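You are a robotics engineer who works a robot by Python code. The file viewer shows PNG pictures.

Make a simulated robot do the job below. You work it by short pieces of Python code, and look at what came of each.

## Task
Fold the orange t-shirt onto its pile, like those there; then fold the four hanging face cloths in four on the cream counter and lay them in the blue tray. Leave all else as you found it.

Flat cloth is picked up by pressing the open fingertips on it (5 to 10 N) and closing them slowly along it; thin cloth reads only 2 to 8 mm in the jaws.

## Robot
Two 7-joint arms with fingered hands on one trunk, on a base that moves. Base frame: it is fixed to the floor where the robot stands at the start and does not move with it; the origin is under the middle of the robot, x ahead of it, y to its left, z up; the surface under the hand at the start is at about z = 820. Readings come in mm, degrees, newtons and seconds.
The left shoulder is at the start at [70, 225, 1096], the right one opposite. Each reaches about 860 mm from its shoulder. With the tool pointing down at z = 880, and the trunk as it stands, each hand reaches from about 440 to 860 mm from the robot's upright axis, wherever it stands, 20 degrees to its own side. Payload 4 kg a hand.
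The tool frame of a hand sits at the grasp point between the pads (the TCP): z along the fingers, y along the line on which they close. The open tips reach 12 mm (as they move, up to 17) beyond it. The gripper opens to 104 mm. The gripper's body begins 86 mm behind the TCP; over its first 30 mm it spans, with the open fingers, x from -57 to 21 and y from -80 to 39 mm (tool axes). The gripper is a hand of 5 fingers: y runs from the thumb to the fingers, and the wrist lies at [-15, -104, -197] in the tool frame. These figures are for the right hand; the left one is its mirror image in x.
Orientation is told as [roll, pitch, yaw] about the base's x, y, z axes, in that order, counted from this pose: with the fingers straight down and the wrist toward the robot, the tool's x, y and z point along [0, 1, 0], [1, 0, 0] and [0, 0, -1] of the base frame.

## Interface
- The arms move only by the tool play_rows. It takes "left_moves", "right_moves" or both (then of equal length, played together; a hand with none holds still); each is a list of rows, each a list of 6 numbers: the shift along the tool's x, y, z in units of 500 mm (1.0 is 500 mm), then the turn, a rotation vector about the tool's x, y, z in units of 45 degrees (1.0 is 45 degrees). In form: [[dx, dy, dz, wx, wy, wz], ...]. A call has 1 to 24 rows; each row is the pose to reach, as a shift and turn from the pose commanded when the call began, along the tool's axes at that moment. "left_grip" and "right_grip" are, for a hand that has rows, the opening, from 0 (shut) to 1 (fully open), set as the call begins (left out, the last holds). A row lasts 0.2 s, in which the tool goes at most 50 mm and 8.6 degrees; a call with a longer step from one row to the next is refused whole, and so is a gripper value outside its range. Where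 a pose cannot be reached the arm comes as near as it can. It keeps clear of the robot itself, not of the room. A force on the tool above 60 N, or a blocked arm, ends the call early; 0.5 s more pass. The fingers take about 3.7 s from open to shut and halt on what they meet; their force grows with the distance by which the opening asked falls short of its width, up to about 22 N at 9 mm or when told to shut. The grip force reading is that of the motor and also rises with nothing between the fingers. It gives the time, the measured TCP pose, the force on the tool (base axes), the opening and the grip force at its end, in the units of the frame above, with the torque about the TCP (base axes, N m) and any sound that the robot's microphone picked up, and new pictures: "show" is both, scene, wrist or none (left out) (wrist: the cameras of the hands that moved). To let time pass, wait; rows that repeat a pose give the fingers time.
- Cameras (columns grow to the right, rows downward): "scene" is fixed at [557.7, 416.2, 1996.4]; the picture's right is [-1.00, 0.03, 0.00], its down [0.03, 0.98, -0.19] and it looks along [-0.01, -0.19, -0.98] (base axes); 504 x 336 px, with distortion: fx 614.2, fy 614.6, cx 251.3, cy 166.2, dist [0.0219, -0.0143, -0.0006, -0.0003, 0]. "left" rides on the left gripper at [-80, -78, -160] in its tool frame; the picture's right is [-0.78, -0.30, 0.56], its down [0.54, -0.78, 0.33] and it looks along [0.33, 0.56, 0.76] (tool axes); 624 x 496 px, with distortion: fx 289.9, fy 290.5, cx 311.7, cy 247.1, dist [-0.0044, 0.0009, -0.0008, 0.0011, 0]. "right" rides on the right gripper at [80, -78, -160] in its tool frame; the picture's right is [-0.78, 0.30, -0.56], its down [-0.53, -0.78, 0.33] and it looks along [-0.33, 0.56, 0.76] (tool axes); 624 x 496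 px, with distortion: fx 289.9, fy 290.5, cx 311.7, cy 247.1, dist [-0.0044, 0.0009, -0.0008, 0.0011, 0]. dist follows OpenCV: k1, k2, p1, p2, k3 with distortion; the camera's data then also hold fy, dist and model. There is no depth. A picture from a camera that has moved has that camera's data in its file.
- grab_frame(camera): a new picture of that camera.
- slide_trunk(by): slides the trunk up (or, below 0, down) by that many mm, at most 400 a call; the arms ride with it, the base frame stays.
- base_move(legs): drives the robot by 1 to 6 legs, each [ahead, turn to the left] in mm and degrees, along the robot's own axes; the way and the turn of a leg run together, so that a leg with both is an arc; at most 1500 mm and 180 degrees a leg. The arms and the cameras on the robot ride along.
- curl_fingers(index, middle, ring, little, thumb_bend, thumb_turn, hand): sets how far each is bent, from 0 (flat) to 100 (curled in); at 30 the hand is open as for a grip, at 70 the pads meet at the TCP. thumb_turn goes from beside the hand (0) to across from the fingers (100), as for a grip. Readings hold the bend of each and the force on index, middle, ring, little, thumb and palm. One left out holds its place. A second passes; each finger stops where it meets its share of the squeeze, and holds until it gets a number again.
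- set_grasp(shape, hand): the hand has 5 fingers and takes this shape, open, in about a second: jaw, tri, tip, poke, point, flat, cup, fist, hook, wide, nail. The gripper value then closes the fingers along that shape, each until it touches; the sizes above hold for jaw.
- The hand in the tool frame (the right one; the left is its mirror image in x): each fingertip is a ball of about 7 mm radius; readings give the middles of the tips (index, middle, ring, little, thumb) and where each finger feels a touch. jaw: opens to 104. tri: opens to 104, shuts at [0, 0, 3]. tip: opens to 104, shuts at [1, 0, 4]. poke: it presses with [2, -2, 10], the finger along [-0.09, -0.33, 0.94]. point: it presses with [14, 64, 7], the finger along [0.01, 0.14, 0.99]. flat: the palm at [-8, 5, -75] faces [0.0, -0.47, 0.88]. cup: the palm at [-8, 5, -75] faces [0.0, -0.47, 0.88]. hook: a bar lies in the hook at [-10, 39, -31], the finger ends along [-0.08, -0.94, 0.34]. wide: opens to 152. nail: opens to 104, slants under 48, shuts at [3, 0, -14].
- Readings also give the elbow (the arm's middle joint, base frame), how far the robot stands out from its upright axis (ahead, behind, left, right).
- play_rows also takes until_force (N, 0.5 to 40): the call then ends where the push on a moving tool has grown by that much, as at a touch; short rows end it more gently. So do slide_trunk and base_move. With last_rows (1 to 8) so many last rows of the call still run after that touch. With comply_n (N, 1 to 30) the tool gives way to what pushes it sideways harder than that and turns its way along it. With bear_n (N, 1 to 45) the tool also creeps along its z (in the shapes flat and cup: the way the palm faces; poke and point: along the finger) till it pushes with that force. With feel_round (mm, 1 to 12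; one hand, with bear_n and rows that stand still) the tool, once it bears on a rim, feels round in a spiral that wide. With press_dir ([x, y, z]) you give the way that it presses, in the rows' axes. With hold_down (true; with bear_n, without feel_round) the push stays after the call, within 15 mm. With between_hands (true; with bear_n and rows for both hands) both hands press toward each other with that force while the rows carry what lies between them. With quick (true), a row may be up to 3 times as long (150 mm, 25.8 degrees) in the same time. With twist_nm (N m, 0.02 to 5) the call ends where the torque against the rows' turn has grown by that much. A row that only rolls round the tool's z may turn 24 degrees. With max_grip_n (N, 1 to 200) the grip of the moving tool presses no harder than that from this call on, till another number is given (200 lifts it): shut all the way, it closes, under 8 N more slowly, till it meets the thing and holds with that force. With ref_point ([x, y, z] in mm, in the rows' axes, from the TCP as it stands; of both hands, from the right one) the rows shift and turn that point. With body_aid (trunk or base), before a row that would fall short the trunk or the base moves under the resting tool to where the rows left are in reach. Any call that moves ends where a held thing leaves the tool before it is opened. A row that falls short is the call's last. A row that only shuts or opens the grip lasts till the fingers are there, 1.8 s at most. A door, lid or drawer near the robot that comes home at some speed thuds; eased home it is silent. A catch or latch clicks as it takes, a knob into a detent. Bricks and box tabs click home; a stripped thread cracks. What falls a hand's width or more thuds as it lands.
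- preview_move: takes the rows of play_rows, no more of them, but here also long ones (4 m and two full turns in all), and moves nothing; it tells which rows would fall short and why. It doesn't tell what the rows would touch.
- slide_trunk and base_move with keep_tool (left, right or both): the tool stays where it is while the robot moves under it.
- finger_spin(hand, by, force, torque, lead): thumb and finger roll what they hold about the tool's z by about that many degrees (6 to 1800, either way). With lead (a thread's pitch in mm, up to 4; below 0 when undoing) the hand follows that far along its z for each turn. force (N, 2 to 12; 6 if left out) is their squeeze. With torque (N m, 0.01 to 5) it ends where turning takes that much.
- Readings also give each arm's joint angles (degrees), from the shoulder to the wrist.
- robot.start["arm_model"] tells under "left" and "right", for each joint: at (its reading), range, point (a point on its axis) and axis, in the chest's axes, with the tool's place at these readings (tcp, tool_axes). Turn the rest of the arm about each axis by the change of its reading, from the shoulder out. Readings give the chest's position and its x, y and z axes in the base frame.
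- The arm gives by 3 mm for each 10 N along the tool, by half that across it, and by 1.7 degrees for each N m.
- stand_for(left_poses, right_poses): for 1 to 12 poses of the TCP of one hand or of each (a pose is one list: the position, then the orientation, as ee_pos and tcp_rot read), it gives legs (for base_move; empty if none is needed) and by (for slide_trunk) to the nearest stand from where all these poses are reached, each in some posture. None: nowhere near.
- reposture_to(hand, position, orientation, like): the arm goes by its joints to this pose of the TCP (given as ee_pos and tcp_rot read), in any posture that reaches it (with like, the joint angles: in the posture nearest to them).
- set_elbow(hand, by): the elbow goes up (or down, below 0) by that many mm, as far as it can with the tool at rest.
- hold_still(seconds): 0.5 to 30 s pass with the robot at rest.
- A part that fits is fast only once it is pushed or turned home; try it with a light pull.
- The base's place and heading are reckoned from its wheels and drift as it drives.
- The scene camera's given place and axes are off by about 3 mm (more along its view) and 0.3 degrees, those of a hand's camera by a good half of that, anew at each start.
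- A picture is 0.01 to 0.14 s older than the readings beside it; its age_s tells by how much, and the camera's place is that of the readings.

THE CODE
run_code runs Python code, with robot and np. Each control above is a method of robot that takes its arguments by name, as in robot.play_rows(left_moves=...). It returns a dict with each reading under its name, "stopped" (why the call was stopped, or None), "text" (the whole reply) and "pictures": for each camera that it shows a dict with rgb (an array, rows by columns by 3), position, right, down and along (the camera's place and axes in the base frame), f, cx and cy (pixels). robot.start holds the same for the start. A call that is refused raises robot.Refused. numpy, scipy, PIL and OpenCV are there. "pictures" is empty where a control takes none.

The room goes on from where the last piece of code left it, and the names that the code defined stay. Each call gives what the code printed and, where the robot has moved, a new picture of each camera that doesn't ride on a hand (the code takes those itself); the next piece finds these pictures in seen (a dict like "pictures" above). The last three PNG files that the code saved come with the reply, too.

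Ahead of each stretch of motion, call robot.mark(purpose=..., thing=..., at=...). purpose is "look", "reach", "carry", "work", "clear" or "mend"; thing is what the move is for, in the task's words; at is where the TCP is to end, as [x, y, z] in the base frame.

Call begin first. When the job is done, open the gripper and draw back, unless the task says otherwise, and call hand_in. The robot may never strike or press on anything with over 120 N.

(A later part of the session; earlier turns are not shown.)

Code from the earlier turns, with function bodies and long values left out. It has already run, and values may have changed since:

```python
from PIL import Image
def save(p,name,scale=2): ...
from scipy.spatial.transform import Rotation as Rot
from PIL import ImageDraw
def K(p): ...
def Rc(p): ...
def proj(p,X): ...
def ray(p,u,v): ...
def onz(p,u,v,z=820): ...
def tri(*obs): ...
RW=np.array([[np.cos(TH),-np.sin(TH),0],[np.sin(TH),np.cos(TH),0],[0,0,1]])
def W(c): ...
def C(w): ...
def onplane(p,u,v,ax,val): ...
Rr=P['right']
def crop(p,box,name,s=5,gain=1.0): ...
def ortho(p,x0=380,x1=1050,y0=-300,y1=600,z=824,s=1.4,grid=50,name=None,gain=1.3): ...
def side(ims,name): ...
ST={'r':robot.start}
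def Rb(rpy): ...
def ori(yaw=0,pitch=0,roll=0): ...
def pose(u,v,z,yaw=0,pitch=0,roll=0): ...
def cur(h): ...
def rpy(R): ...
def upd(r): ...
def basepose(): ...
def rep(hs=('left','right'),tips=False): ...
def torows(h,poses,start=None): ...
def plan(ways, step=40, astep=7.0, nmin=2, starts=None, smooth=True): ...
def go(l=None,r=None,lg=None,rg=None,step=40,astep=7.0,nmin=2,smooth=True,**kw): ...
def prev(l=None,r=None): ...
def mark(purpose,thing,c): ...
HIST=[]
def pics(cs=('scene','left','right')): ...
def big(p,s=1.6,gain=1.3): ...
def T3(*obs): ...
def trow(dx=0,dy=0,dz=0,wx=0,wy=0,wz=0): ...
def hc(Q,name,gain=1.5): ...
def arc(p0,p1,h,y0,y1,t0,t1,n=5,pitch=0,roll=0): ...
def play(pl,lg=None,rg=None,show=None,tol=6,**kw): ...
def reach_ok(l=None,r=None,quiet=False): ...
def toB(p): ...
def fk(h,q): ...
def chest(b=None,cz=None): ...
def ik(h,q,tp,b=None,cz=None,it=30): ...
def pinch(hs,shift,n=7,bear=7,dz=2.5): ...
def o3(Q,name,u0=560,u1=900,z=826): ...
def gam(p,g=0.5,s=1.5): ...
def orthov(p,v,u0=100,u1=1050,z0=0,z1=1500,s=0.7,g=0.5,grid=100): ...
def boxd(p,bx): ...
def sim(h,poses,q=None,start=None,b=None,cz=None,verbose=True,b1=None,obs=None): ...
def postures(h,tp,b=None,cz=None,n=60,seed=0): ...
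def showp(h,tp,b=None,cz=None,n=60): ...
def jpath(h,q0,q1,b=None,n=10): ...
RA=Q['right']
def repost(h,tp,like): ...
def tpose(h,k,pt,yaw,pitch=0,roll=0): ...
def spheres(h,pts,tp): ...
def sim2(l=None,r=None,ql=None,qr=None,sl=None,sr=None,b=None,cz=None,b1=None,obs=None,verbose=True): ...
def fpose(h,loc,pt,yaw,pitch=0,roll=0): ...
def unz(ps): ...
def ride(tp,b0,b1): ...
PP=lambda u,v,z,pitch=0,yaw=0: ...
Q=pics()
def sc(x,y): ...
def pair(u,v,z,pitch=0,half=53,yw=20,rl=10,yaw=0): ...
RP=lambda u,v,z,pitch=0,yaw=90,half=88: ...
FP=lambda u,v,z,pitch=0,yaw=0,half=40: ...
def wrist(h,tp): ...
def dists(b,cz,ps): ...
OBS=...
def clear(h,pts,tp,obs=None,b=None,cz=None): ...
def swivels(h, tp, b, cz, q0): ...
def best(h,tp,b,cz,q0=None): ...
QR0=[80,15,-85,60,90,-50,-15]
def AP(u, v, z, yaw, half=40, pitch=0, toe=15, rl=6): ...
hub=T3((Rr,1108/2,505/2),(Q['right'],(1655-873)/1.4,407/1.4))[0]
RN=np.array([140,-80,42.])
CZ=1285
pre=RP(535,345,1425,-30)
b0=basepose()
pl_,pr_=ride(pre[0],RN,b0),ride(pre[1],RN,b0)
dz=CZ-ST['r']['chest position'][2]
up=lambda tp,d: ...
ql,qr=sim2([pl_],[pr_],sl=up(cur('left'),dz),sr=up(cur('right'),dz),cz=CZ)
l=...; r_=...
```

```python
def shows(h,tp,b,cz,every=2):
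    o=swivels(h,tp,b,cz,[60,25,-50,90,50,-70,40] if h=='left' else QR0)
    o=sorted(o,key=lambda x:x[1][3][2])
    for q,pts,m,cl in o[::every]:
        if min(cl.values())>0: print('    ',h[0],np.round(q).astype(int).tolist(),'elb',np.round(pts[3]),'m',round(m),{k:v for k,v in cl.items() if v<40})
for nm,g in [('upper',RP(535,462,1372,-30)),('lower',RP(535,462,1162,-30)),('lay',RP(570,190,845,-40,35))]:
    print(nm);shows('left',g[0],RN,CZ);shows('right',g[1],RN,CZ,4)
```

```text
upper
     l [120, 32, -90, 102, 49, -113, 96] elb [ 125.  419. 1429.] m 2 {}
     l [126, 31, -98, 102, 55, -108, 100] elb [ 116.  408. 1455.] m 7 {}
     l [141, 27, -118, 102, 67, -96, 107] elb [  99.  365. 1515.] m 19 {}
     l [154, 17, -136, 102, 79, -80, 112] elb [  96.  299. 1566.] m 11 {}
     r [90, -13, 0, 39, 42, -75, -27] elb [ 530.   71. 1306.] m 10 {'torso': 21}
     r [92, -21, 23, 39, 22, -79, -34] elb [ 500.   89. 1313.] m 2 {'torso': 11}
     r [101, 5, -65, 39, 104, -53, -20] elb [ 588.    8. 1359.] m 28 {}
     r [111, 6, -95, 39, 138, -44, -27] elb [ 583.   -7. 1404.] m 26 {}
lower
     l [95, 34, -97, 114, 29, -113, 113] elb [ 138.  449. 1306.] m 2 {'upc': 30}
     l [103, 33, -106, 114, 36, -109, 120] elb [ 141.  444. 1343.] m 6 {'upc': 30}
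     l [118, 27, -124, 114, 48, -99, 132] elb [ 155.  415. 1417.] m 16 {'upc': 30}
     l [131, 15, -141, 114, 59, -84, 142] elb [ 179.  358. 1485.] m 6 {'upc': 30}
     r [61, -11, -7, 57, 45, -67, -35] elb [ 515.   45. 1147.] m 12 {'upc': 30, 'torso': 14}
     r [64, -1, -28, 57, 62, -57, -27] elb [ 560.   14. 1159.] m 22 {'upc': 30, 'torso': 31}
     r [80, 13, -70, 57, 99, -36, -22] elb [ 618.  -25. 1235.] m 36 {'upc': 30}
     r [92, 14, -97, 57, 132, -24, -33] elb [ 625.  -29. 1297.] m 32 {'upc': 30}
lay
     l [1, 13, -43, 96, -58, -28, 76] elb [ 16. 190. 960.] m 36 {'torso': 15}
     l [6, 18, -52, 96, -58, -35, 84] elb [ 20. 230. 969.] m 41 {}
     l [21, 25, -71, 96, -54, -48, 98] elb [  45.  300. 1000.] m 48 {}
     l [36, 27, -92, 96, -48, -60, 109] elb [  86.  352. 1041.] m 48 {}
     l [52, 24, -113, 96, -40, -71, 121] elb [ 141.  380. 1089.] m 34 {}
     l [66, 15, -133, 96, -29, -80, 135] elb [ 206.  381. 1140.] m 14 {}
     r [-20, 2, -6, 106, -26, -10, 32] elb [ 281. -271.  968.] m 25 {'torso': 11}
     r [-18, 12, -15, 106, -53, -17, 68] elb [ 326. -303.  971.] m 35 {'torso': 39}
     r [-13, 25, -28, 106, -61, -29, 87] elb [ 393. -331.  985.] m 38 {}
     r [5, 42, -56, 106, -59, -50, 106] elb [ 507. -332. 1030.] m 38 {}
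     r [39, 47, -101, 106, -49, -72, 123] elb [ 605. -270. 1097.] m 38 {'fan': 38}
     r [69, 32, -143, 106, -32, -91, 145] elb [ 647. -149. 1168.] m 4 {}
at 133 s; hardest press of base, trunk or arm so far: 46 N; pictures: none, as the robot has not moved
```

```python
def RP(u,v,z,pitch=0,yaw=90,half=88,tl=10,tr=0,rl=9):
    Rz=Rot.from_euler('z',yaw,degrees=True).as_matrix();Ry=Rot.from_euler('y',pitch,degrees=True).as_matrix();c=np.array([u,v,z],float)
    return (c+Rz@np.array([0,half,0]),Rz@Ry@ori(-tl,0,-rl)),(c+Rz@np.array([0,-half,0]),Rz@Ry@ori(tr,0,rl))
pre=RP(535,345,1425,-30)
ql,_,_=ik('left',[135,28,-108,105,60,-98,100],pre[0],RN,CZ);qr,_,_=ik('right',[99,23,-64,68,95,-60,-4],pre[1],RN,CZ);print(ql,qr)
l,r_=unz([RP(535,440,1405,-30),RP(535,462,1372,-30),RP(535,440,1420,-30),RP(560,320,1380,-30,70),RP(640,300,975,-35,35),RP(570,200,845,-40,35),RP(540,180,900,-30,35),AP(665,170,870,35),AP(665,170,835,35),AP(610,250,930,35),AP(555,330,845,35),AP(540,350,890,35),FP(640,290,870,0,35),FP(640,290,835,0,35),FP(620,270,1080,0,35)])
ql2,qr2=sim2(l,r_,ql,qr,pre[0],pre[1],b=RN,cz=CZ)
```

```text
[ 141.5   20.3  -99.7  102.8   73.9 -109.7  102.4] [101.7  24.8 -60.1  69.9  97.4 -59.2   0.7]
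gap 35
    l [ 447.  440. 1405.] err 0 q [137, 29, -106, 101, 65, -101, 96] elb [  97.  379. 1500.] {}
    r [ 623.  440. 1405.] err 0 q [103, 8, -61, 45, 98, -56, -11] elb [ 598.   -8. 1366.] {}
gap 35
    l [ 447.  462. 1372.] err 0 q [134, 32, -108, 104, 61, -98, 98] elb [  93.  393. 1484.] {}
    r [ 623.  462. 1372.] err 0 q [100, 5, -61, 43, 97, -53, -14] elb [ 592.    6. 1351.] {}
gap 35
    l [ 447.  440. 1420.] err 0 q [138, 29, -105, 99, 66, -101, 93] elb [  96.  375. 1505.] {}
    r [ 623.  440. 1420.] err 0 q [104, 6, -60, 42, 98, -57, -12] elb [ 591.   -3. 1377.] {}
gap 32
    l [ 477.  350. 1380.] err 0 q [136, 29, -100, 113, 65, -92, 96] elb [ 101.  380. 1497.] {}
    r [ 643.  290. 1380.] err 0 q [103, 40, -70, 96, 75, -55, 37] elb [ 665. -173. 1351.] {}
gap 27
    l [590. 372. 975.] err 0 q [87, 27, -124, 98, -13, -50, 122] elb [ 175.  435. 1258.] {}
    r [690. 228. 975.] err 0 q [54, 42, -84, 108, -16, -64, 100] elb [ 636. -216. 1134.] {'fan': 26}
gap 35
    l [520. 272. 845.] err 0 q [64, 20, -129, 96, -35, -72, 128] elb [ 181.  395. 1138.] {}
    r [620. 128. 845.] err 0 q [33, 45, -92, 105, -50, -70, 121] elb [ 589. -274. 1077.] {}
gap 35
    l [490. 252. 900.] err 0 q [73, 26, -126, 114, -19, -72, 119] elb [ 168.  423. 1187.] {}
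    r [590. 108. 900.] err 0 q [37, 52, -90, 123, -33, -74, 108] elb [ 605. -297. 1108.] {}
gap -3
    l [632. 147. 870.] err 1 q [91, -14, -144, 61, -4, 17, 112] elb [ 338.  280. 1276.] {'torso': 17}
    r [698. 193. 870.] err 0 q [91, 23, -145, 60, 0, 41, 77] elb [ 652.  -83. 1274.] {'fan': -9}
gap 8
    l [632. 147. 835.] err 1 q [85, -14, -144, 55, -5, 18, 110] elb [ 337.  274. 1242.] {'torso': 15}
    r [698. 193. 835.] err 1 q [85, 22, -143, 54, 1, 41, 75] elb [ 646.  -77. 1243.] {}
gap 8
    l [577. 227. 930.] err 1 q [102, 2, -142, 79, -5, 18, 107] elb [ 284.  351. 1340.] {'torso': 19}
    r [643. 273. 930.] err 0 q [98, 14, -145, 63, 1, 37, 89] elb [ 627.  -35. 1316.] {}
gap 8
    l [522. 307. 845.] err 0 q [89, 14, -139, 73, -10, 21, 94] elb [ 236.  401. 1265.] {'lowc': 9}
    r [588. 353. 845.] err 0 q [81, -3, -144, 35, 1, 41, 92] elb [ 561.   37. 1215.] {'torso': 31}
gap 8
    l [507. 327. 890.] err 0 q [96, 18, -141, 79, -10, 22, 95] elb [ 215.  414. 1305.] {'lowc': -7}
    r [573. 373. 890.] err 0 q [87, -5, -145, 41, 2, 40, 96] elb [ 560.   47. 1252.] {'torso': 30}
gap -16
    l [617. 323. 870.] err 0 q [91, 3, -145, 63, -23, 7, 162] elb [ 283.  359. 1275.] {'lowc': -6}
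    r [663. 257. 870.] err 9 q [93, 20, -145, 74, -32, 0, 170] elb [ 645.  -67. 1284.] {'torso': 33}
gap 26
    l [617. 323. 835.] err 0 q [85, 3, -143, 57, -24, 7, 159] elb [ 282.  355. 1240.] {}
    r [663. 257. 835.] err 8 q [88, 18, -145, 71, -33, -2, 170] elb [ 640.  -58. 1258.] {}
gap 26
    l [ 597.  303. 1080.] err 5 q [121, 9, -144, 84, -20, 16, 170] elb [ 231.  355. 1441.] {'lowc': 32, 'upc': 31}
    r [ 643.  237. 1080.] err 23 q [121, 29, -145, 91, -27, 17, 170] elb [ 637. -137. 1422.] {}
at 133 s; hardest press of base, trunk or arm so far: 46 N; pictures: none, as the robot has not moved
```

```python
for cz in (1285,1180):
  for nm,g in [('AP right edge',AP(660,160,835,35)),('AP end',AP(550,320,845,35)),('FP',FP(630,285,835,0,35))]:
    print(cz,nm);shows('left',g[0],RN,cz,4);shows('right',g[1],RN,cz,4)
```

```text
1285 AP right edge
     l [47, -5, -64, 58, 60, -55, -36] elb [ 252.  264. 1066.] m 18 {'torso': 8}
     l [63, -2, -95, 58, 86, -38, -29] elb [ 278.  308. 1133.] m 21 {'torso': 23}
     l [79, -8, -128, 58, 131, -20, -41] elb [ 319.  299. 1213.] m 15 {'torso': 22}
     r [36, 2, 7, 58, 35, -93, -88] elb [ 510.  -71. 1031.] m 22 {'torso': 24}
     r [39, -7, 27, 58, 15, -98, -98] elb [ 485.  -27. 1042.] m 16 {'torso': 7}
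     r [58, 33, -78, 58, 108, -56, -75] elb [ 635. -156. 1138.] m 56 {}
     r [77, 30, -119, 58, 148, -42, -89] elb [ 655. -123. 1211.] m 16 {}
1285 AP end
     l [48, 24, -65, 75, 78, -56, -46] elb [ 139.  377. 1083.] m 47 {'lowc': 24}
     l [67, 26, -97, 75, 101, -38, -45] elb [ 163.  416. 1163.] m 49 {'lowc': 18}
     l [85, 19, -129, 75, 143, -21, -66] elb [ 213.  413. 1244.] m 18 {'lowc': 15}
     r [59, 6, -70, 42, 91, -56, -63] elb [ 567.  -21. 1121.] m 29 {'torso': 36}
     r [70, 7, -101, 42, 124, -45, -67] elb [ 586.   -9. 1169.] m 30 {}
1285 FP
     l [39, 5, -40, 61, 42, -54, -4] elb [ 193.  294. 1039.] m 28 {'torso': 25}
     l [54, 15, -74, 61, 62, -40, 11] elb [ 195.  360. 1099.] m 38 {'lowc': 38}
     l [76, 12, -119, 61, 91, -17, 23] elb [ 240.  383. 1199.] m 28 {'lowc': 28}
     l [85, 5, -141, 61, 136, -5, -3] elb [ 276.  363. 1243.] m 6 {'lowc': 35}
     r [23, -1, -6, 77, 21, -67, -13] elb [448. -95. 990.] m 22 {'torso': 12}
     r [27, 13, -25, 77, 33, -60, 2] elb [ 508. -139. 1005.] m 36 {'torso': 39}
     r [41, 28, -58, 77, 47, -46, 22] elb [ 589. -167. 1068.] m 51 {}
     r [62, 33, -92, 77, 55, -31, 42] elb [ 639. -151. 1147.] m 55 {}
     r [83, 25, -130, 77, 47, -13, 79] elb [ 652.  -93. 1237.] m 17 {}
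     r [90, 18, -145, 77, 12, -8, 126] elb [ 641.  -58. 1268.] m 2 {}
1180 AP right edge
     l [53, -2, -62, 72, 59, -67, -25] elb [259. 293. 989.] m 21 {'torso': 18}
     l [72, 3, -91, 72, 83, -47, -17] elb [ 277.  342. 1077.] m 26 {'torso': 36}
     l [93, -4, -124, 72, 124, -24, -26] elb [ 311.  325. 1188.] m 19 {'torso': 31}
     r [39, 5, 3, 72, 40, -106, -75] elb [528. -71. 939.] m 9 {'torso': 29}
     r [41, 17, -15, 72, 59, -96, -67] elb [ 568. -120.  952.] m 19 {}
     r [68, 40, -79, 72, 107, -61, -63] elb [ 658. -181. 1082.] m 54 {}
     r [86, 39, -111, 72, 133, -48, -72] elb [ 670. -164. 1153.] m 31 {}
1180 AP end
     l [54, 27, -61, 87, 78, -66, -35] elb [ 139.  401. 1012.] m 49 {'lowc': 21}
     l [76, 31, -93, 87, 98, -46, -34] elb [ 149.  437. 1106.] m 54 {'lowc': 14}
     l [98, 24, -128, 87, 136, -26, -52] elb [ 191.  427. 1211.] m 19 {'lowc': 13}
     r [47, -10, -10, 58, 34, -91, -63] elb [487.  14. 974.] m 13 {'torso': 4}
     r [51, 0, -30, 58, 54, -83, -55] elb [533. -14. 985.] m 23 {'torso': 23}
     r [67, 13, -71, 58, 91, -62, -48] elb [ 605.  -40. 1058.] m 36 {}
     r [82, 14, -102, 58, 120, -47, -53] elb [ 621.  -30. 1129.] m 37 {}
1180 FP
     l [44, 8, -39, 75, 42, -69, 5] elb [197. 319. 954.] m 31 {'torso': 33}
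     l [61, 19, -70, 75, 61, -52, 20] elb [ 187.  390. 1030.] m 42 {'lowc': 29}
     l [87, 18, -114, 75, 85, -27, 32] elb [ 219.  411. 1155.] m 33 {'lowc': 18}
     l [101, 7, -142, 75, 127, -8, 14] elb [ 264.  373. 1230.] m 5 {'lowc': 32}
     r [28, -6, -1, 89, 16, -85, -12] elb [449. -61. 899.] m 17 {'counter': 23, 'torso': 3}
     r [50, 33, -58, 89, 51, -58, 29] elb [ 621. -174. 1004.] m 55 {}
     r [72, 38, -92, 89, 60, -41, 44] elb [ 661. -168. 1097.] m 55 {}
     r [100, 28, -134, 89, 63, -17, 70] elb [ 659. -110. 1217.] m 13 {}
at 133 s; hardest press of base, trunk or arm so far: 46 N; pictures: none, as the robot has not moved
```

```python
def jsim(h,q0,q1,qo,b=None,cz=None,n=12,verbose=True):
    o,Rz=chest(b,cz);ho='left' if h=='right' else 'right';p,R,pts,_=fk(ho,qo);so=spheres(ho,pts@Rz.T+o,(Rz@p+o,Rz@R));gap=1e9;worst={};path=[]
    for t in np.linspace(0,1,n+1):
        q=np.array(q0)*(1-t)+np.array(q1)*t;p,R,pts,_=fk(h,q);tp=(Rz@p+o,Rz@R);pts=pts@Rz.T+o;s=spheres(h,pts,tp);path.append(tp[0])
        gap=min(gap,(np.linalg.norm(s[0][:,None]-so[0][None],axis=2)-s[1][:,None]-so[1][None]).min())
        for k,v in clear(h,pts,tp).items(): worst[k]=min(worst.get(k,1e9),v)
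    if verbose: print(h,'gap',round(gap),{k:v for k,v in worst.items() if v<50},'path',np.round(path[::3]).tolist())
    return gap,worst,np.array(path)
pre=RP(535,365,1425,-30)
pl_,pr_=ride(pre[0],RN,b0),ride(pre[1],RN,b0)
ql,_,_=ik('left',[138,26,-108,103,66,-100,100],pl_,b0,CZ);qr,_,_=ik('right',[99,23,-64,68,95,-60,-4],pr_,b0,CZ);print(ql,qr)
qa,qb=ST['r']['left_joint angles'],ST['r']['right_joint angles']
jsim('left',qa,ql,qb,b0,CZ);jsim('right',qb,qr,ql,b0,CZ);
```

```text
[ 142.6   21.9 -102.9  102.3   73.5 -106.3  100.9] [102.1  21.3 -60.5  65.2  97.2 -58.7  -1.2]
left gap 3 {} path [[406.0, -82.0, 1126.0], [425.0, -119.0, 1159.0], [457.0, -104.0, 1210.0], [485.0, -52.0, 1300.0], [474.0, 18.0, 1425.0]]
right gap 35 {} path [[406.0, -191.0, 1126.0], [489.0, -192.0, 1152.0], [550.0, -177.0, 1215.0], [585.0, -147.0, 1308.0], [595.0, -110.0, 1425.0]]
at 133 s; hardest press of base, trunk or arm so far: 46 N; pictures: none, as the robot has not moved
```

```python
jsim('right',qb,qr,qa,b0,CZ);jsim('left',qa,ql,qr,b0,CZ);
sim2(None,[pr_],sl=up(cur('left'),dz),sr=up(cur('right'),dz),cz=CZ);
```

```text
right gap 20 {} path [[406.0, -191.0, 1126.0], [489.0, -192.0, 1152.0], [550.0, -177.0, 1215.0], [585.0, -147.0, 1308.0], [595.0, -110.0, 1425.0]]
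left gap 35 {} path [[406.0, -82.0, 1126.0], [425.0, -119.0, 1159.0], [457.0, -104.0, 1210.0], [485.0, -52.0, 1300.0], [474.0, 18.0, 1425.0]]
gap 23
    l [ 405.  -76. 1126.] err 0 q [38, 21, -51, 140, 1, -94, 41] elb [ 241.  243. 1048.] {}
    r [ 595. -110. 1425.] err 0 q [99, 20, -54, 65, 92, -62, -1] elb [ 292. -414. 1347.] {}
at 133 s; hardest press of base, trunk or arm so far: 46 N; pictures: none, as the robot has not moved
```

```python
mark('reach','beige face cloth',pre[1])
r=upd(robot.slide_trunk(by=190));rep(())
if not r['stopped'] and reach_ok(r=pr_):
    go(r=pr_,rg=0.24,step=45)
    if ST['ok']:
        ql,_,_=ik('left',ql,pl_)
        r=repost('left',pl_,ql);rep()
        if not r['stopped']:
            r=upd(robot.base_move(legs=[[200,0],[0,46.5]]))
rep();Q=pics();side([gam(Q['left'],0.75,1.45),gam(Q['right'],0.75,1.45)],'a.png')
```

```text
t 136.0 stopped: None base [-60.4 -62.8  -4.8] chest z 1283.4
t 142.6 stopped: None base [-60.4 -62.8  -4.8] chest z 1283.3
  left [ 474.5   17.8 1425.2] rpy [ -3.4 -29.6  32. ] F [ 1.6 -0.3  0.3] w 27.5 ff [0.1, 0.1, 0.1, 0.0, 0.0, 0.0] elb [ 227.2  243.3 1533. ] q [143, 21, -104, 101, 74, -106, 101]
  right [ 593.6 -108.8 1425.6] rpy [  9.  -30.   43.4] F [-0.4  1.7 -0.8] w 23.5 ff [0.0, 0.0, 0.0, 0.1, 0.1, 0.1] elb [ 289.5 -409.4 1347. ] q [100, 20, -54, 65, 93, -63, -2]
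t 146.6 stopped: None base [140.4 -71.6  44.3] chest z 1283.3
  left [ 433.6  380.9 1425. ] rpy [ -3.3 -29.6  80.9] F [0.8 0.6 1.6] w 27.5 ff [0.0, 0.1, 0.0, 0.0, 0.0, 0.1] elb [ 100.9  342.5 1533. ] q [143, 21, -104, 101, 74, -106, 101]
  right [ 607.5  388.  1425.5] rpy [  9.1 -30.   92.5] F [-1.5  1.2 -0.6] w 23.5 ff [0.0, 0.0, 0.0, 0.0, 0.0, 0.0] elb [ 635.4  -38.2 1347. ] q [99, 20, -54, 65, 93, -63, -2]
at 147 s; hardest press of base, trunk or arm so far: 46 N; pictures: scene, a.png
```

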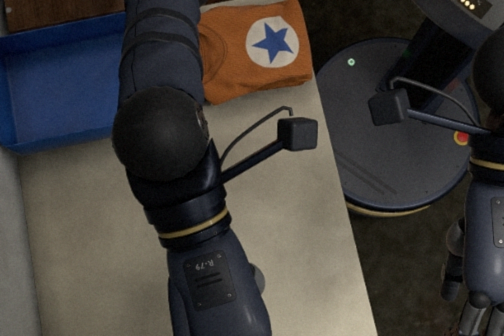

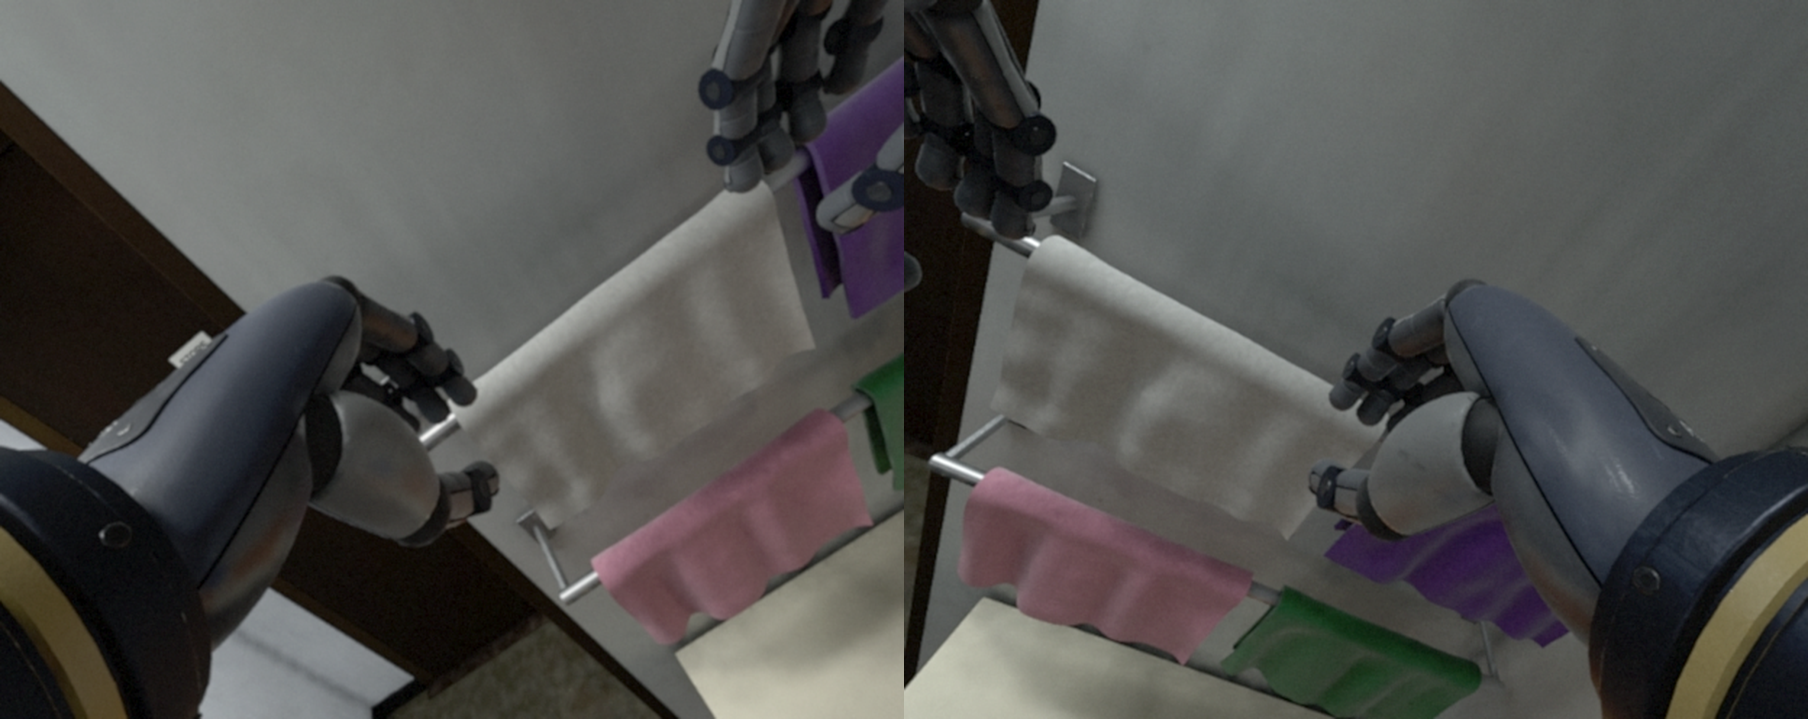

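```python
side([ortho(Q['left'],380,800,250,600,z=821,s=2,grid=20,gain=1),ortho(Q['right'],380,800,250,600,z=821,s=2,grid=20,gain=1)],'a.png')
def gcrop(p,box,s=4,g=0.75):
    im=Image.fromarray((255*(p['rgb']/255.)**g).astype(np.uint8)).crop(box);im=im.resize((int(im.width*s),int(im.height*s)),Image.LANCZOS);d=ImageDraw.Draw(im,'RGBA')
    for x in range((box[0]//20+1)*20,box[2],20): d.line([((x-box[0]+.5)*s,0),((x-box[0]+.5)*s,im.height)],fill=(255,255,0,45));d.text(((x-box[0])*s+4,2),str(x),fill=(255,255,0))
    for y in range((box[1]//20+1)*20,box[3],20): d.line([(0,(y-box[1]+.5)*s),(im.width,(y-box[1]+.5)*s)],fill=(255,255,0,45));d.text((2,(y-box[1])*s+4),str(y),fill=(255,255,0))
    return im
gcrop(Q['left'],(270,80,624,470),3.4).save('b.png');gcrop(Q['right'],(0,110,420,490),3.4).save('c.png')
```

```text
at 147 s; hardest press of base, trunk or arm so far: 46 N; pictures: a.png, b.png, c.png
```

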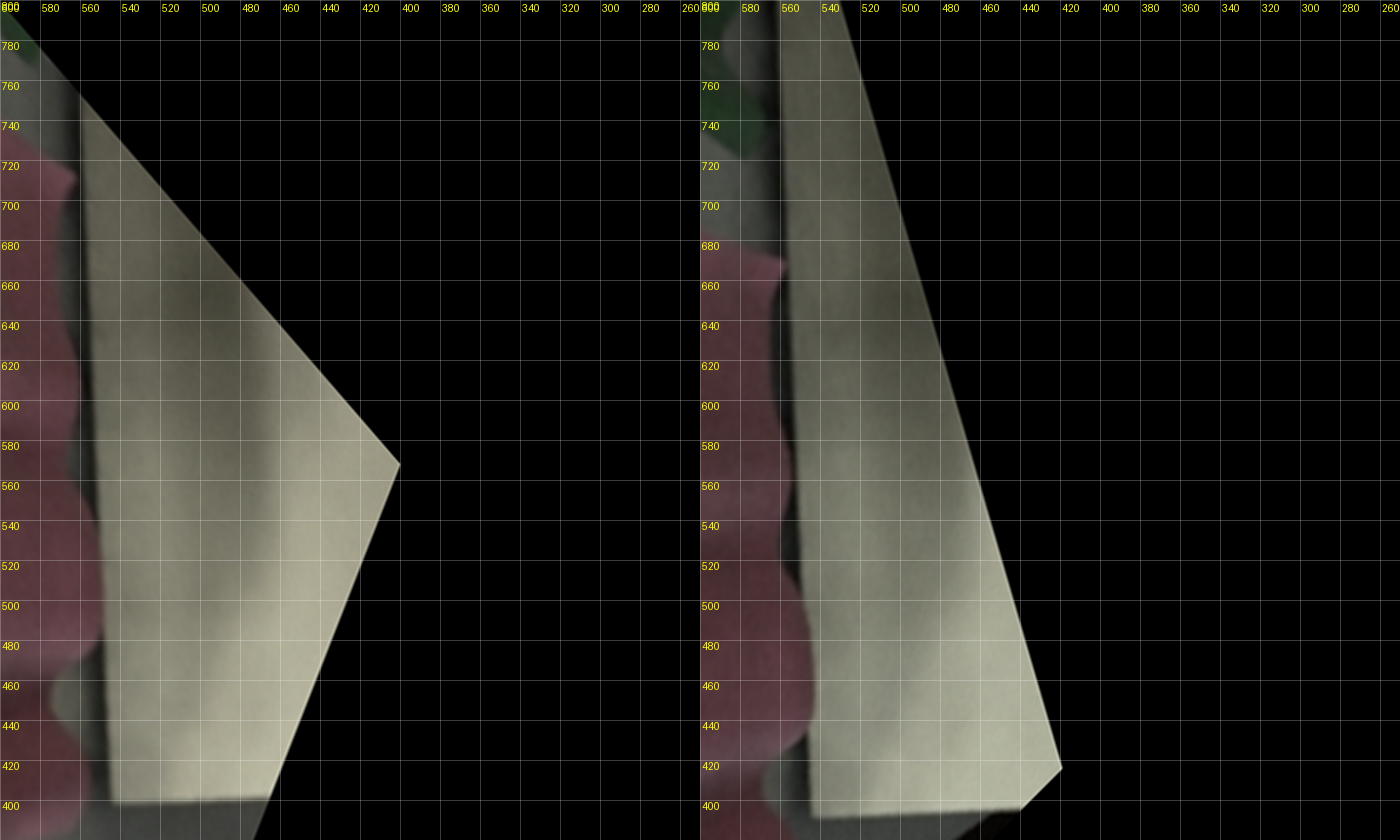

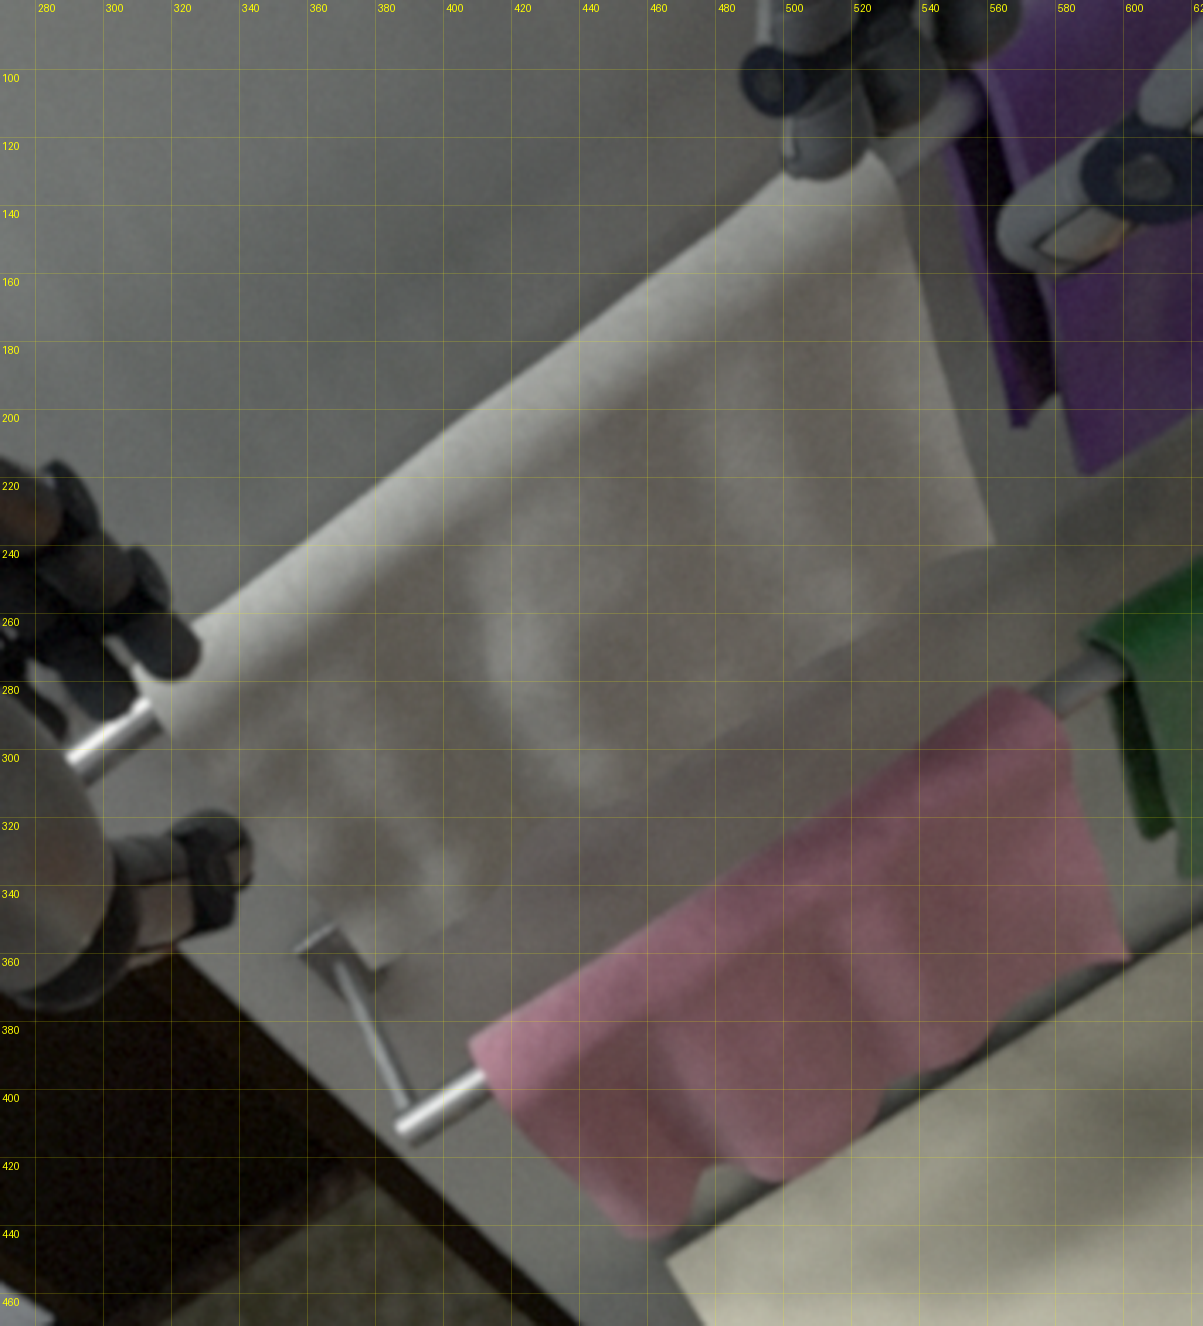

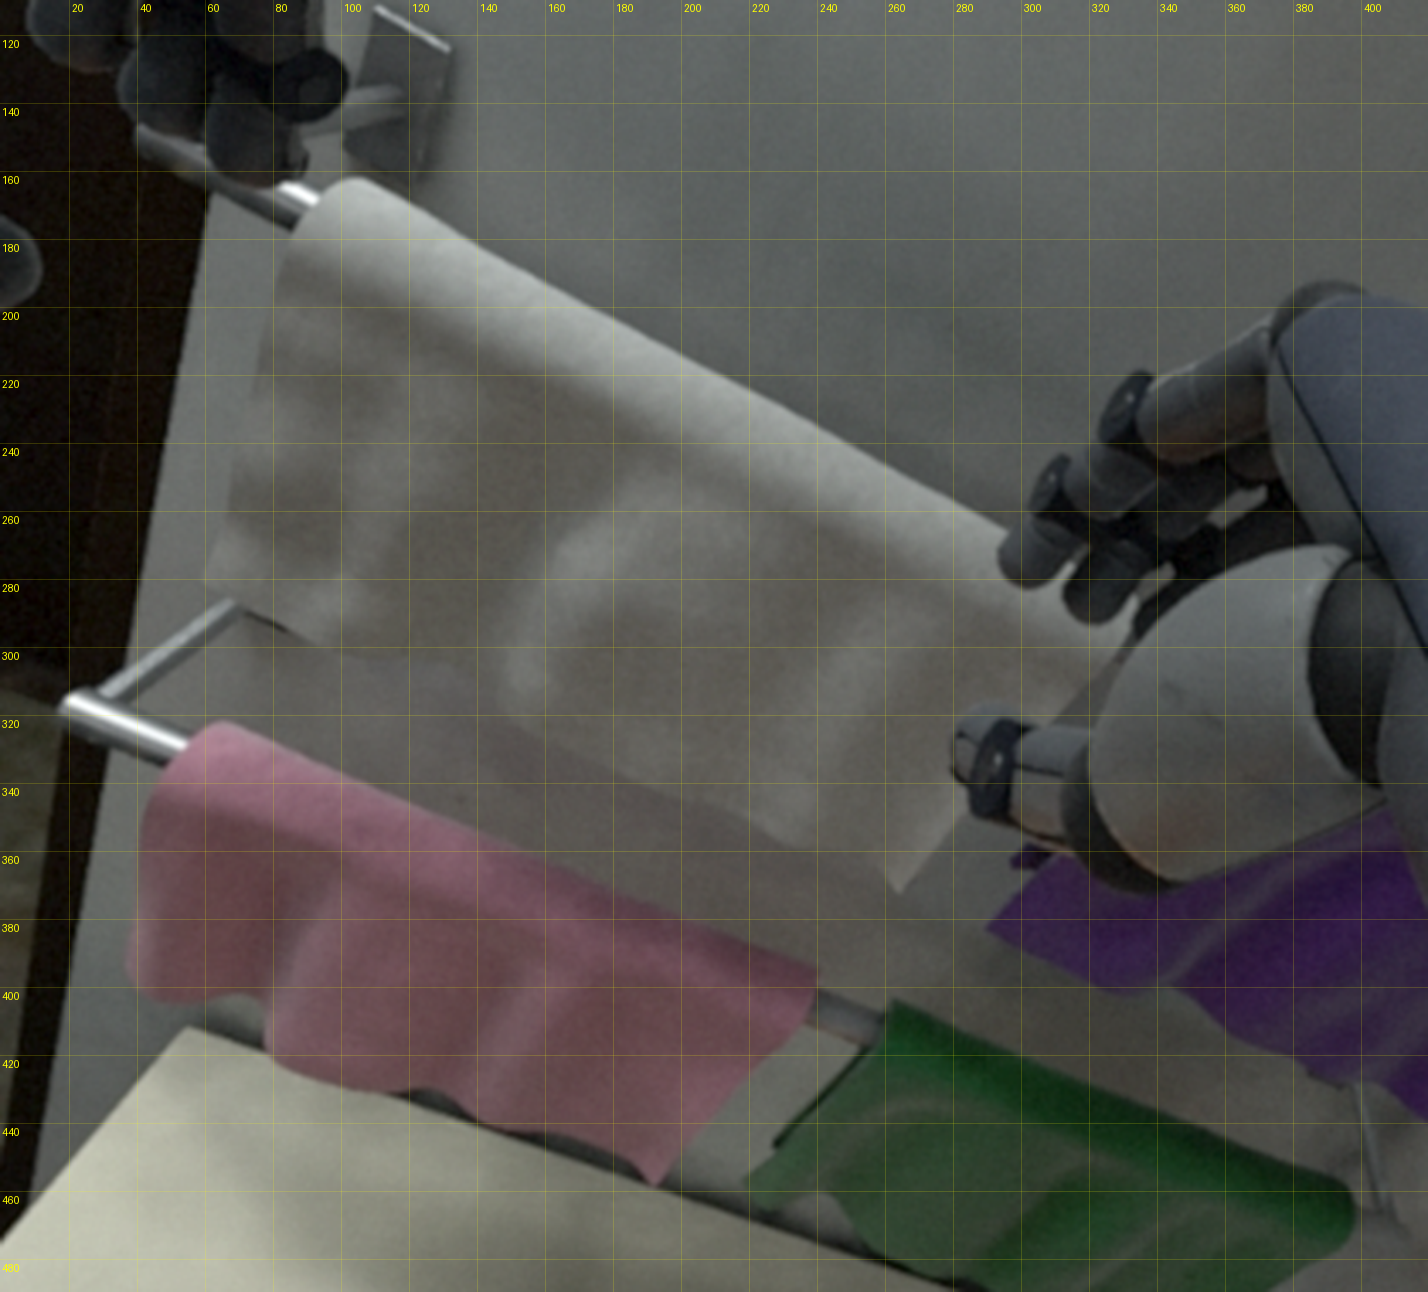

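```python
G={'R':np.eye(3),'t':np.zeros(3)}   # odometry frame -> true base frame
def rereg(seen_pt,true_pt,ang):
    # in counter axes: seen_pt should be true_pt, and what is seen is turned by ang degrees
    Rz=Rot.from_euler('z',-ang,degrees=True).as_matrix();a=W([*seen_pt,0]);c=W([*true_pt,0])
    G['R']=Rz@G['R'];G['t']=Rz@(G['t']-a)+c
    return Rz,c-Rz@a
def fixpic(p,R=None,t=None):
    R=G['R'] if R is None else R;t=G['t'] if t is None else t;o=dict(p)
    o['position']=R@np.array(p['position'])+t
    for k in ('right','down','along'):o[k]=R@np.array(p[k])
    return o
def cur(h):
    r=ST['r'];return (C(G['R']@np.array(r[h+'_ee_pos'])+G['t']),RW.T@G['R']@Rb(r[h+'_tcp_rot']))
def basepose():
    x,y,hd=ST['r']['robot x, y, heading'];c=C(G['R']@np.array([x,y,0])+G['t']);return np.array([c[0],c[1],hd-10.3+np.degrees(np.arctan2(G['R'][1,0],G['R'][0,0]))])
def toB(p): return [float(x) for x in list(G['R'].T@(W(p[0])-G['t']))+list(rpy(G['R'].T@RW@p[1]))]
def mark(purpose,thing,c): robot.mark(purpose=purpose,thing=thing,at=[float(x) for x in G['R'].T@(W(c[0] if isinstance(c,tuple) else c)-G['t'])])
def pics(cs=('scene','left','right')):
    o={c:robot.grab_frame(camera=c)['pictures'][c] for c in cs};o={c:(p if c=='scene' else fixpic(p)) for c,p in o.items()};HIST.append(o);return o
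def rep(hs=('left','right'),tips=False):
    r=ST['r'];print('t',r['clock'],'stopped:',r['stopped'],'base',basepose(),'chest z',r['chest position'][2],[x for x in r['text'].split('\n') if 'leant' in x or 'sound' in x or 'heard' in x])
    for h in hs:
        p,R=cur(h);print(' ',h,p,'rpy',rpy(R),'F',C(r[h+'_ft_force']),'w',r[h+'_gripper_width'],'ff',r[h+'_finger forces'],'elb',C(G['R']@np.array(r[h+'_elbow'])+G['t']),'q',np.round(r[h+'_joint angles']).astype(int).tolist())
        if tips: print('    tips',[np.round(p+R@np.array(t),1).tolist() for t in r[h+'_fingertips']])
Rz_,t_=rereg((395,544),(417,533),2.5)
Q=pics();rep(tips=True)
Lq,Rq=Q['left'],Q['right']
print('low rail end',T3((Lq,389,413.5),(Rq,19,318)))
print('beige far bottom',T3((Lq,561.5,240),(Rq,263.5,372)),T3((Lq,561.5,240),(Rq,263.5,372),(RA,763/2.2,160/2.2)))
print('purple near bottom',T3((Lq,589,219),(Rq,289,382.5)),T3((Lq,589,219),(Rq,289,382.5),(RA,800/2.2,197/2.2)))
print('pink far bottom',T3((Lq,602,362),(Rq,192,458)),T3((Lq,602,362),(Rq,192,458),(RA,566/2.2,433/2.2)))
def vz(p,u,v):
    o,d=ray(p,u,v);o=C(o);d=C(d);return o[1:],d[1:]/np.linalg.norm(d[1:])
def railfit(*obs):
    A=np.zeros((2,2));b=np.zeros(2)
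    for p,u,v in obs:
        o,d=vz(p,u,v);M=np.eye(2)-np.outer(d,d);A+=M;b+=M@o
    return np.linalg.solve(A,b)
print('upper rail v,z',railfit((Lq,301,298),(RA,897/2.2,35/2.2)),railfit((Rq,84,168),(RA,897/2.2,35/2.2)),railfit((Lq,545,117),(RA,897/2.2,35/2.2)))
print('lower rail v,z',railfit((Lq,400,405.5),(RA,692/2.2,303/2.2)),railfit((Rq,37,325),(RA,692/2.2,303/2.2)),railfit((Rq,248,408),(RA,692/2.2,303/2.2)))
```

```text
t 146.6 stopped: None base [135.7 -71.   41.8] chest z 1283.3 []
  left [ 448.4  368.4 1425. ] rpy [ -3.3 -29.6  78.4] F [0.8 0.6 1.6] w 27.5 ff [0.0, 0.1, 0.0, 0.0, 0.0, 0.1] elb [ 114.4  344.5 1533. ] q [143, 21, -104, 101, 74, -106, 101]
    tips [[458.3, 385.5, 1431.5], [441.6, 389.7, 1430.3], [424.1, 391.5, 1434.1], [410.3, 390.9, 1444.4], [445.4, 351.1, 1412.2]]
  right [ 622.5  367.9 1425.5] rpy [  9.1 -30.   90. ] F [-1.5  1.2 -0.6] w 23.5 ff [0.0, 0.0, 0.0, 0.0, 0.0, 0.0] elb [ 631.8  -59.2 1347. ] q [99, 20, -54, 65, 93, -63, -2]
    tips [[615.4, 385.4, 1432.4], [632.7, 388.2, 1430.1], [649.1, 387.0, 1431.8], [664.9, 384.1, 1440.7], [621.9, 352.7, 1412.8]]
low rail end (array([ 399.4,  441.1, 1183.5]), [0.5, 0.5])
beige far bottom (array([ 653.5,  427. , 1276.2]), [0.1, 0.1]) (array([ 657.5,  443.5, 1256.8]), [7.7, 2.5, 10.1])
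purple near bottom (array([ 684.6,  427.2, 1277.5]), [0.6, 0.6]) (array([ 691.1,  443.8, 1258.4]), [7.3, 2.7, 9.6])
pink far bottom (array([ 648.3,  423.3, 1067.5]), [0.8, 0.8]) (array([ 652.4,  437.2, 1037.3]), [6.2, 1.2, 7.2])
upper rail v,z [ 465.4 1376.9] [ 464.4 1376.3] [ 464.4 1376.3]
lower rail v,z [ 458.  1158.7] [ 457.9 1158.7] [ 459.7 1159. ]
at 147 s; hardest press of base, trunk or arm so far: 46 N; pictures: none, as the robot has not moved
```

```python
print('beige ends',onplane(Rq,91,170,1,455),onplane(Lq,313,289,1,455),onplane(Lq,530,131,1,455))
Q0=Q
hov=RP(541,444,1420,-25,half=89)
sim2([hov[0]],[hov[1]])
if reach_ok(hov[0],hov[1]):
    mark('reach','beige face cloth',hov[1])
    go(hov[0],hov[1],lg=0.25,rg=0.25,step=25)
rep(tips=True);Q=pics();gcrop(Q['left'],(240,60,624,440),3.4).save('b.png');gcrop(Q['right'],(0,60,400,440),3.4).save('c.png')
```

```text
beige ends [ 427.8  455.  1383.7] [ 432.1  455.  1383.1] [ 679.6  455.  1379.5]
gap 35
    l [ 452.  444. 1420.] err 0 q [139, 27, -106, 95, 71, -99, 93] elb [  98.  377. 1510.] {}
    r [ 630.  444. 1420.] err 0 q [107, 0, -55, 28, 95, -66, -18] elb [ 561.   26. 1394.] {'torso': 32}
t 148.1 stopped: None base [135.6 -70.9  41.8] chest z 1282.7 []
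  left [ 451.9  444.6 1419.5] rpy [ -4.5 -24.6  79. ] F [ 1.3 -0.2  1. ] w 27.5 ff [0.1, 0.0, 0.0, 0.0, 0.0, 0.0] elb [  93.2  368.8 1517. ] q [142, 27, -109, 94, 73, -96, 93]
    tips [[461.7, 462.2, 1424.5], [445.0, 466.3, 1422.9], [427.5, 468.4, 1426.5], [413.7, 468.7, 1436.8], [449.0, 426.2, 1408.3]]
  right [ 629.5  444.4 1420.2] rpy [  8.9 -25.   90.2] F [ 0.   0.1 -1. ] w 24.5 ff [0.0, 0.0, 0.1, 0.2, 0.0, 0.0] elb [ 555.2   28.  1395. ] q [108, 0, -54, 26, 94, -66, -19]
    tips [[623.1, 463.7, 1425.6], [639.7, 465.0, 1423.0], [656.0, 464.0, 1424.9], [671.8, 461.9, 1434.0], [629.4, 427.1, 1408.4]]
at 148 s; hardest press of base, trunk or arm so far: 46 N; pictures: scene, b.png, c.png
```

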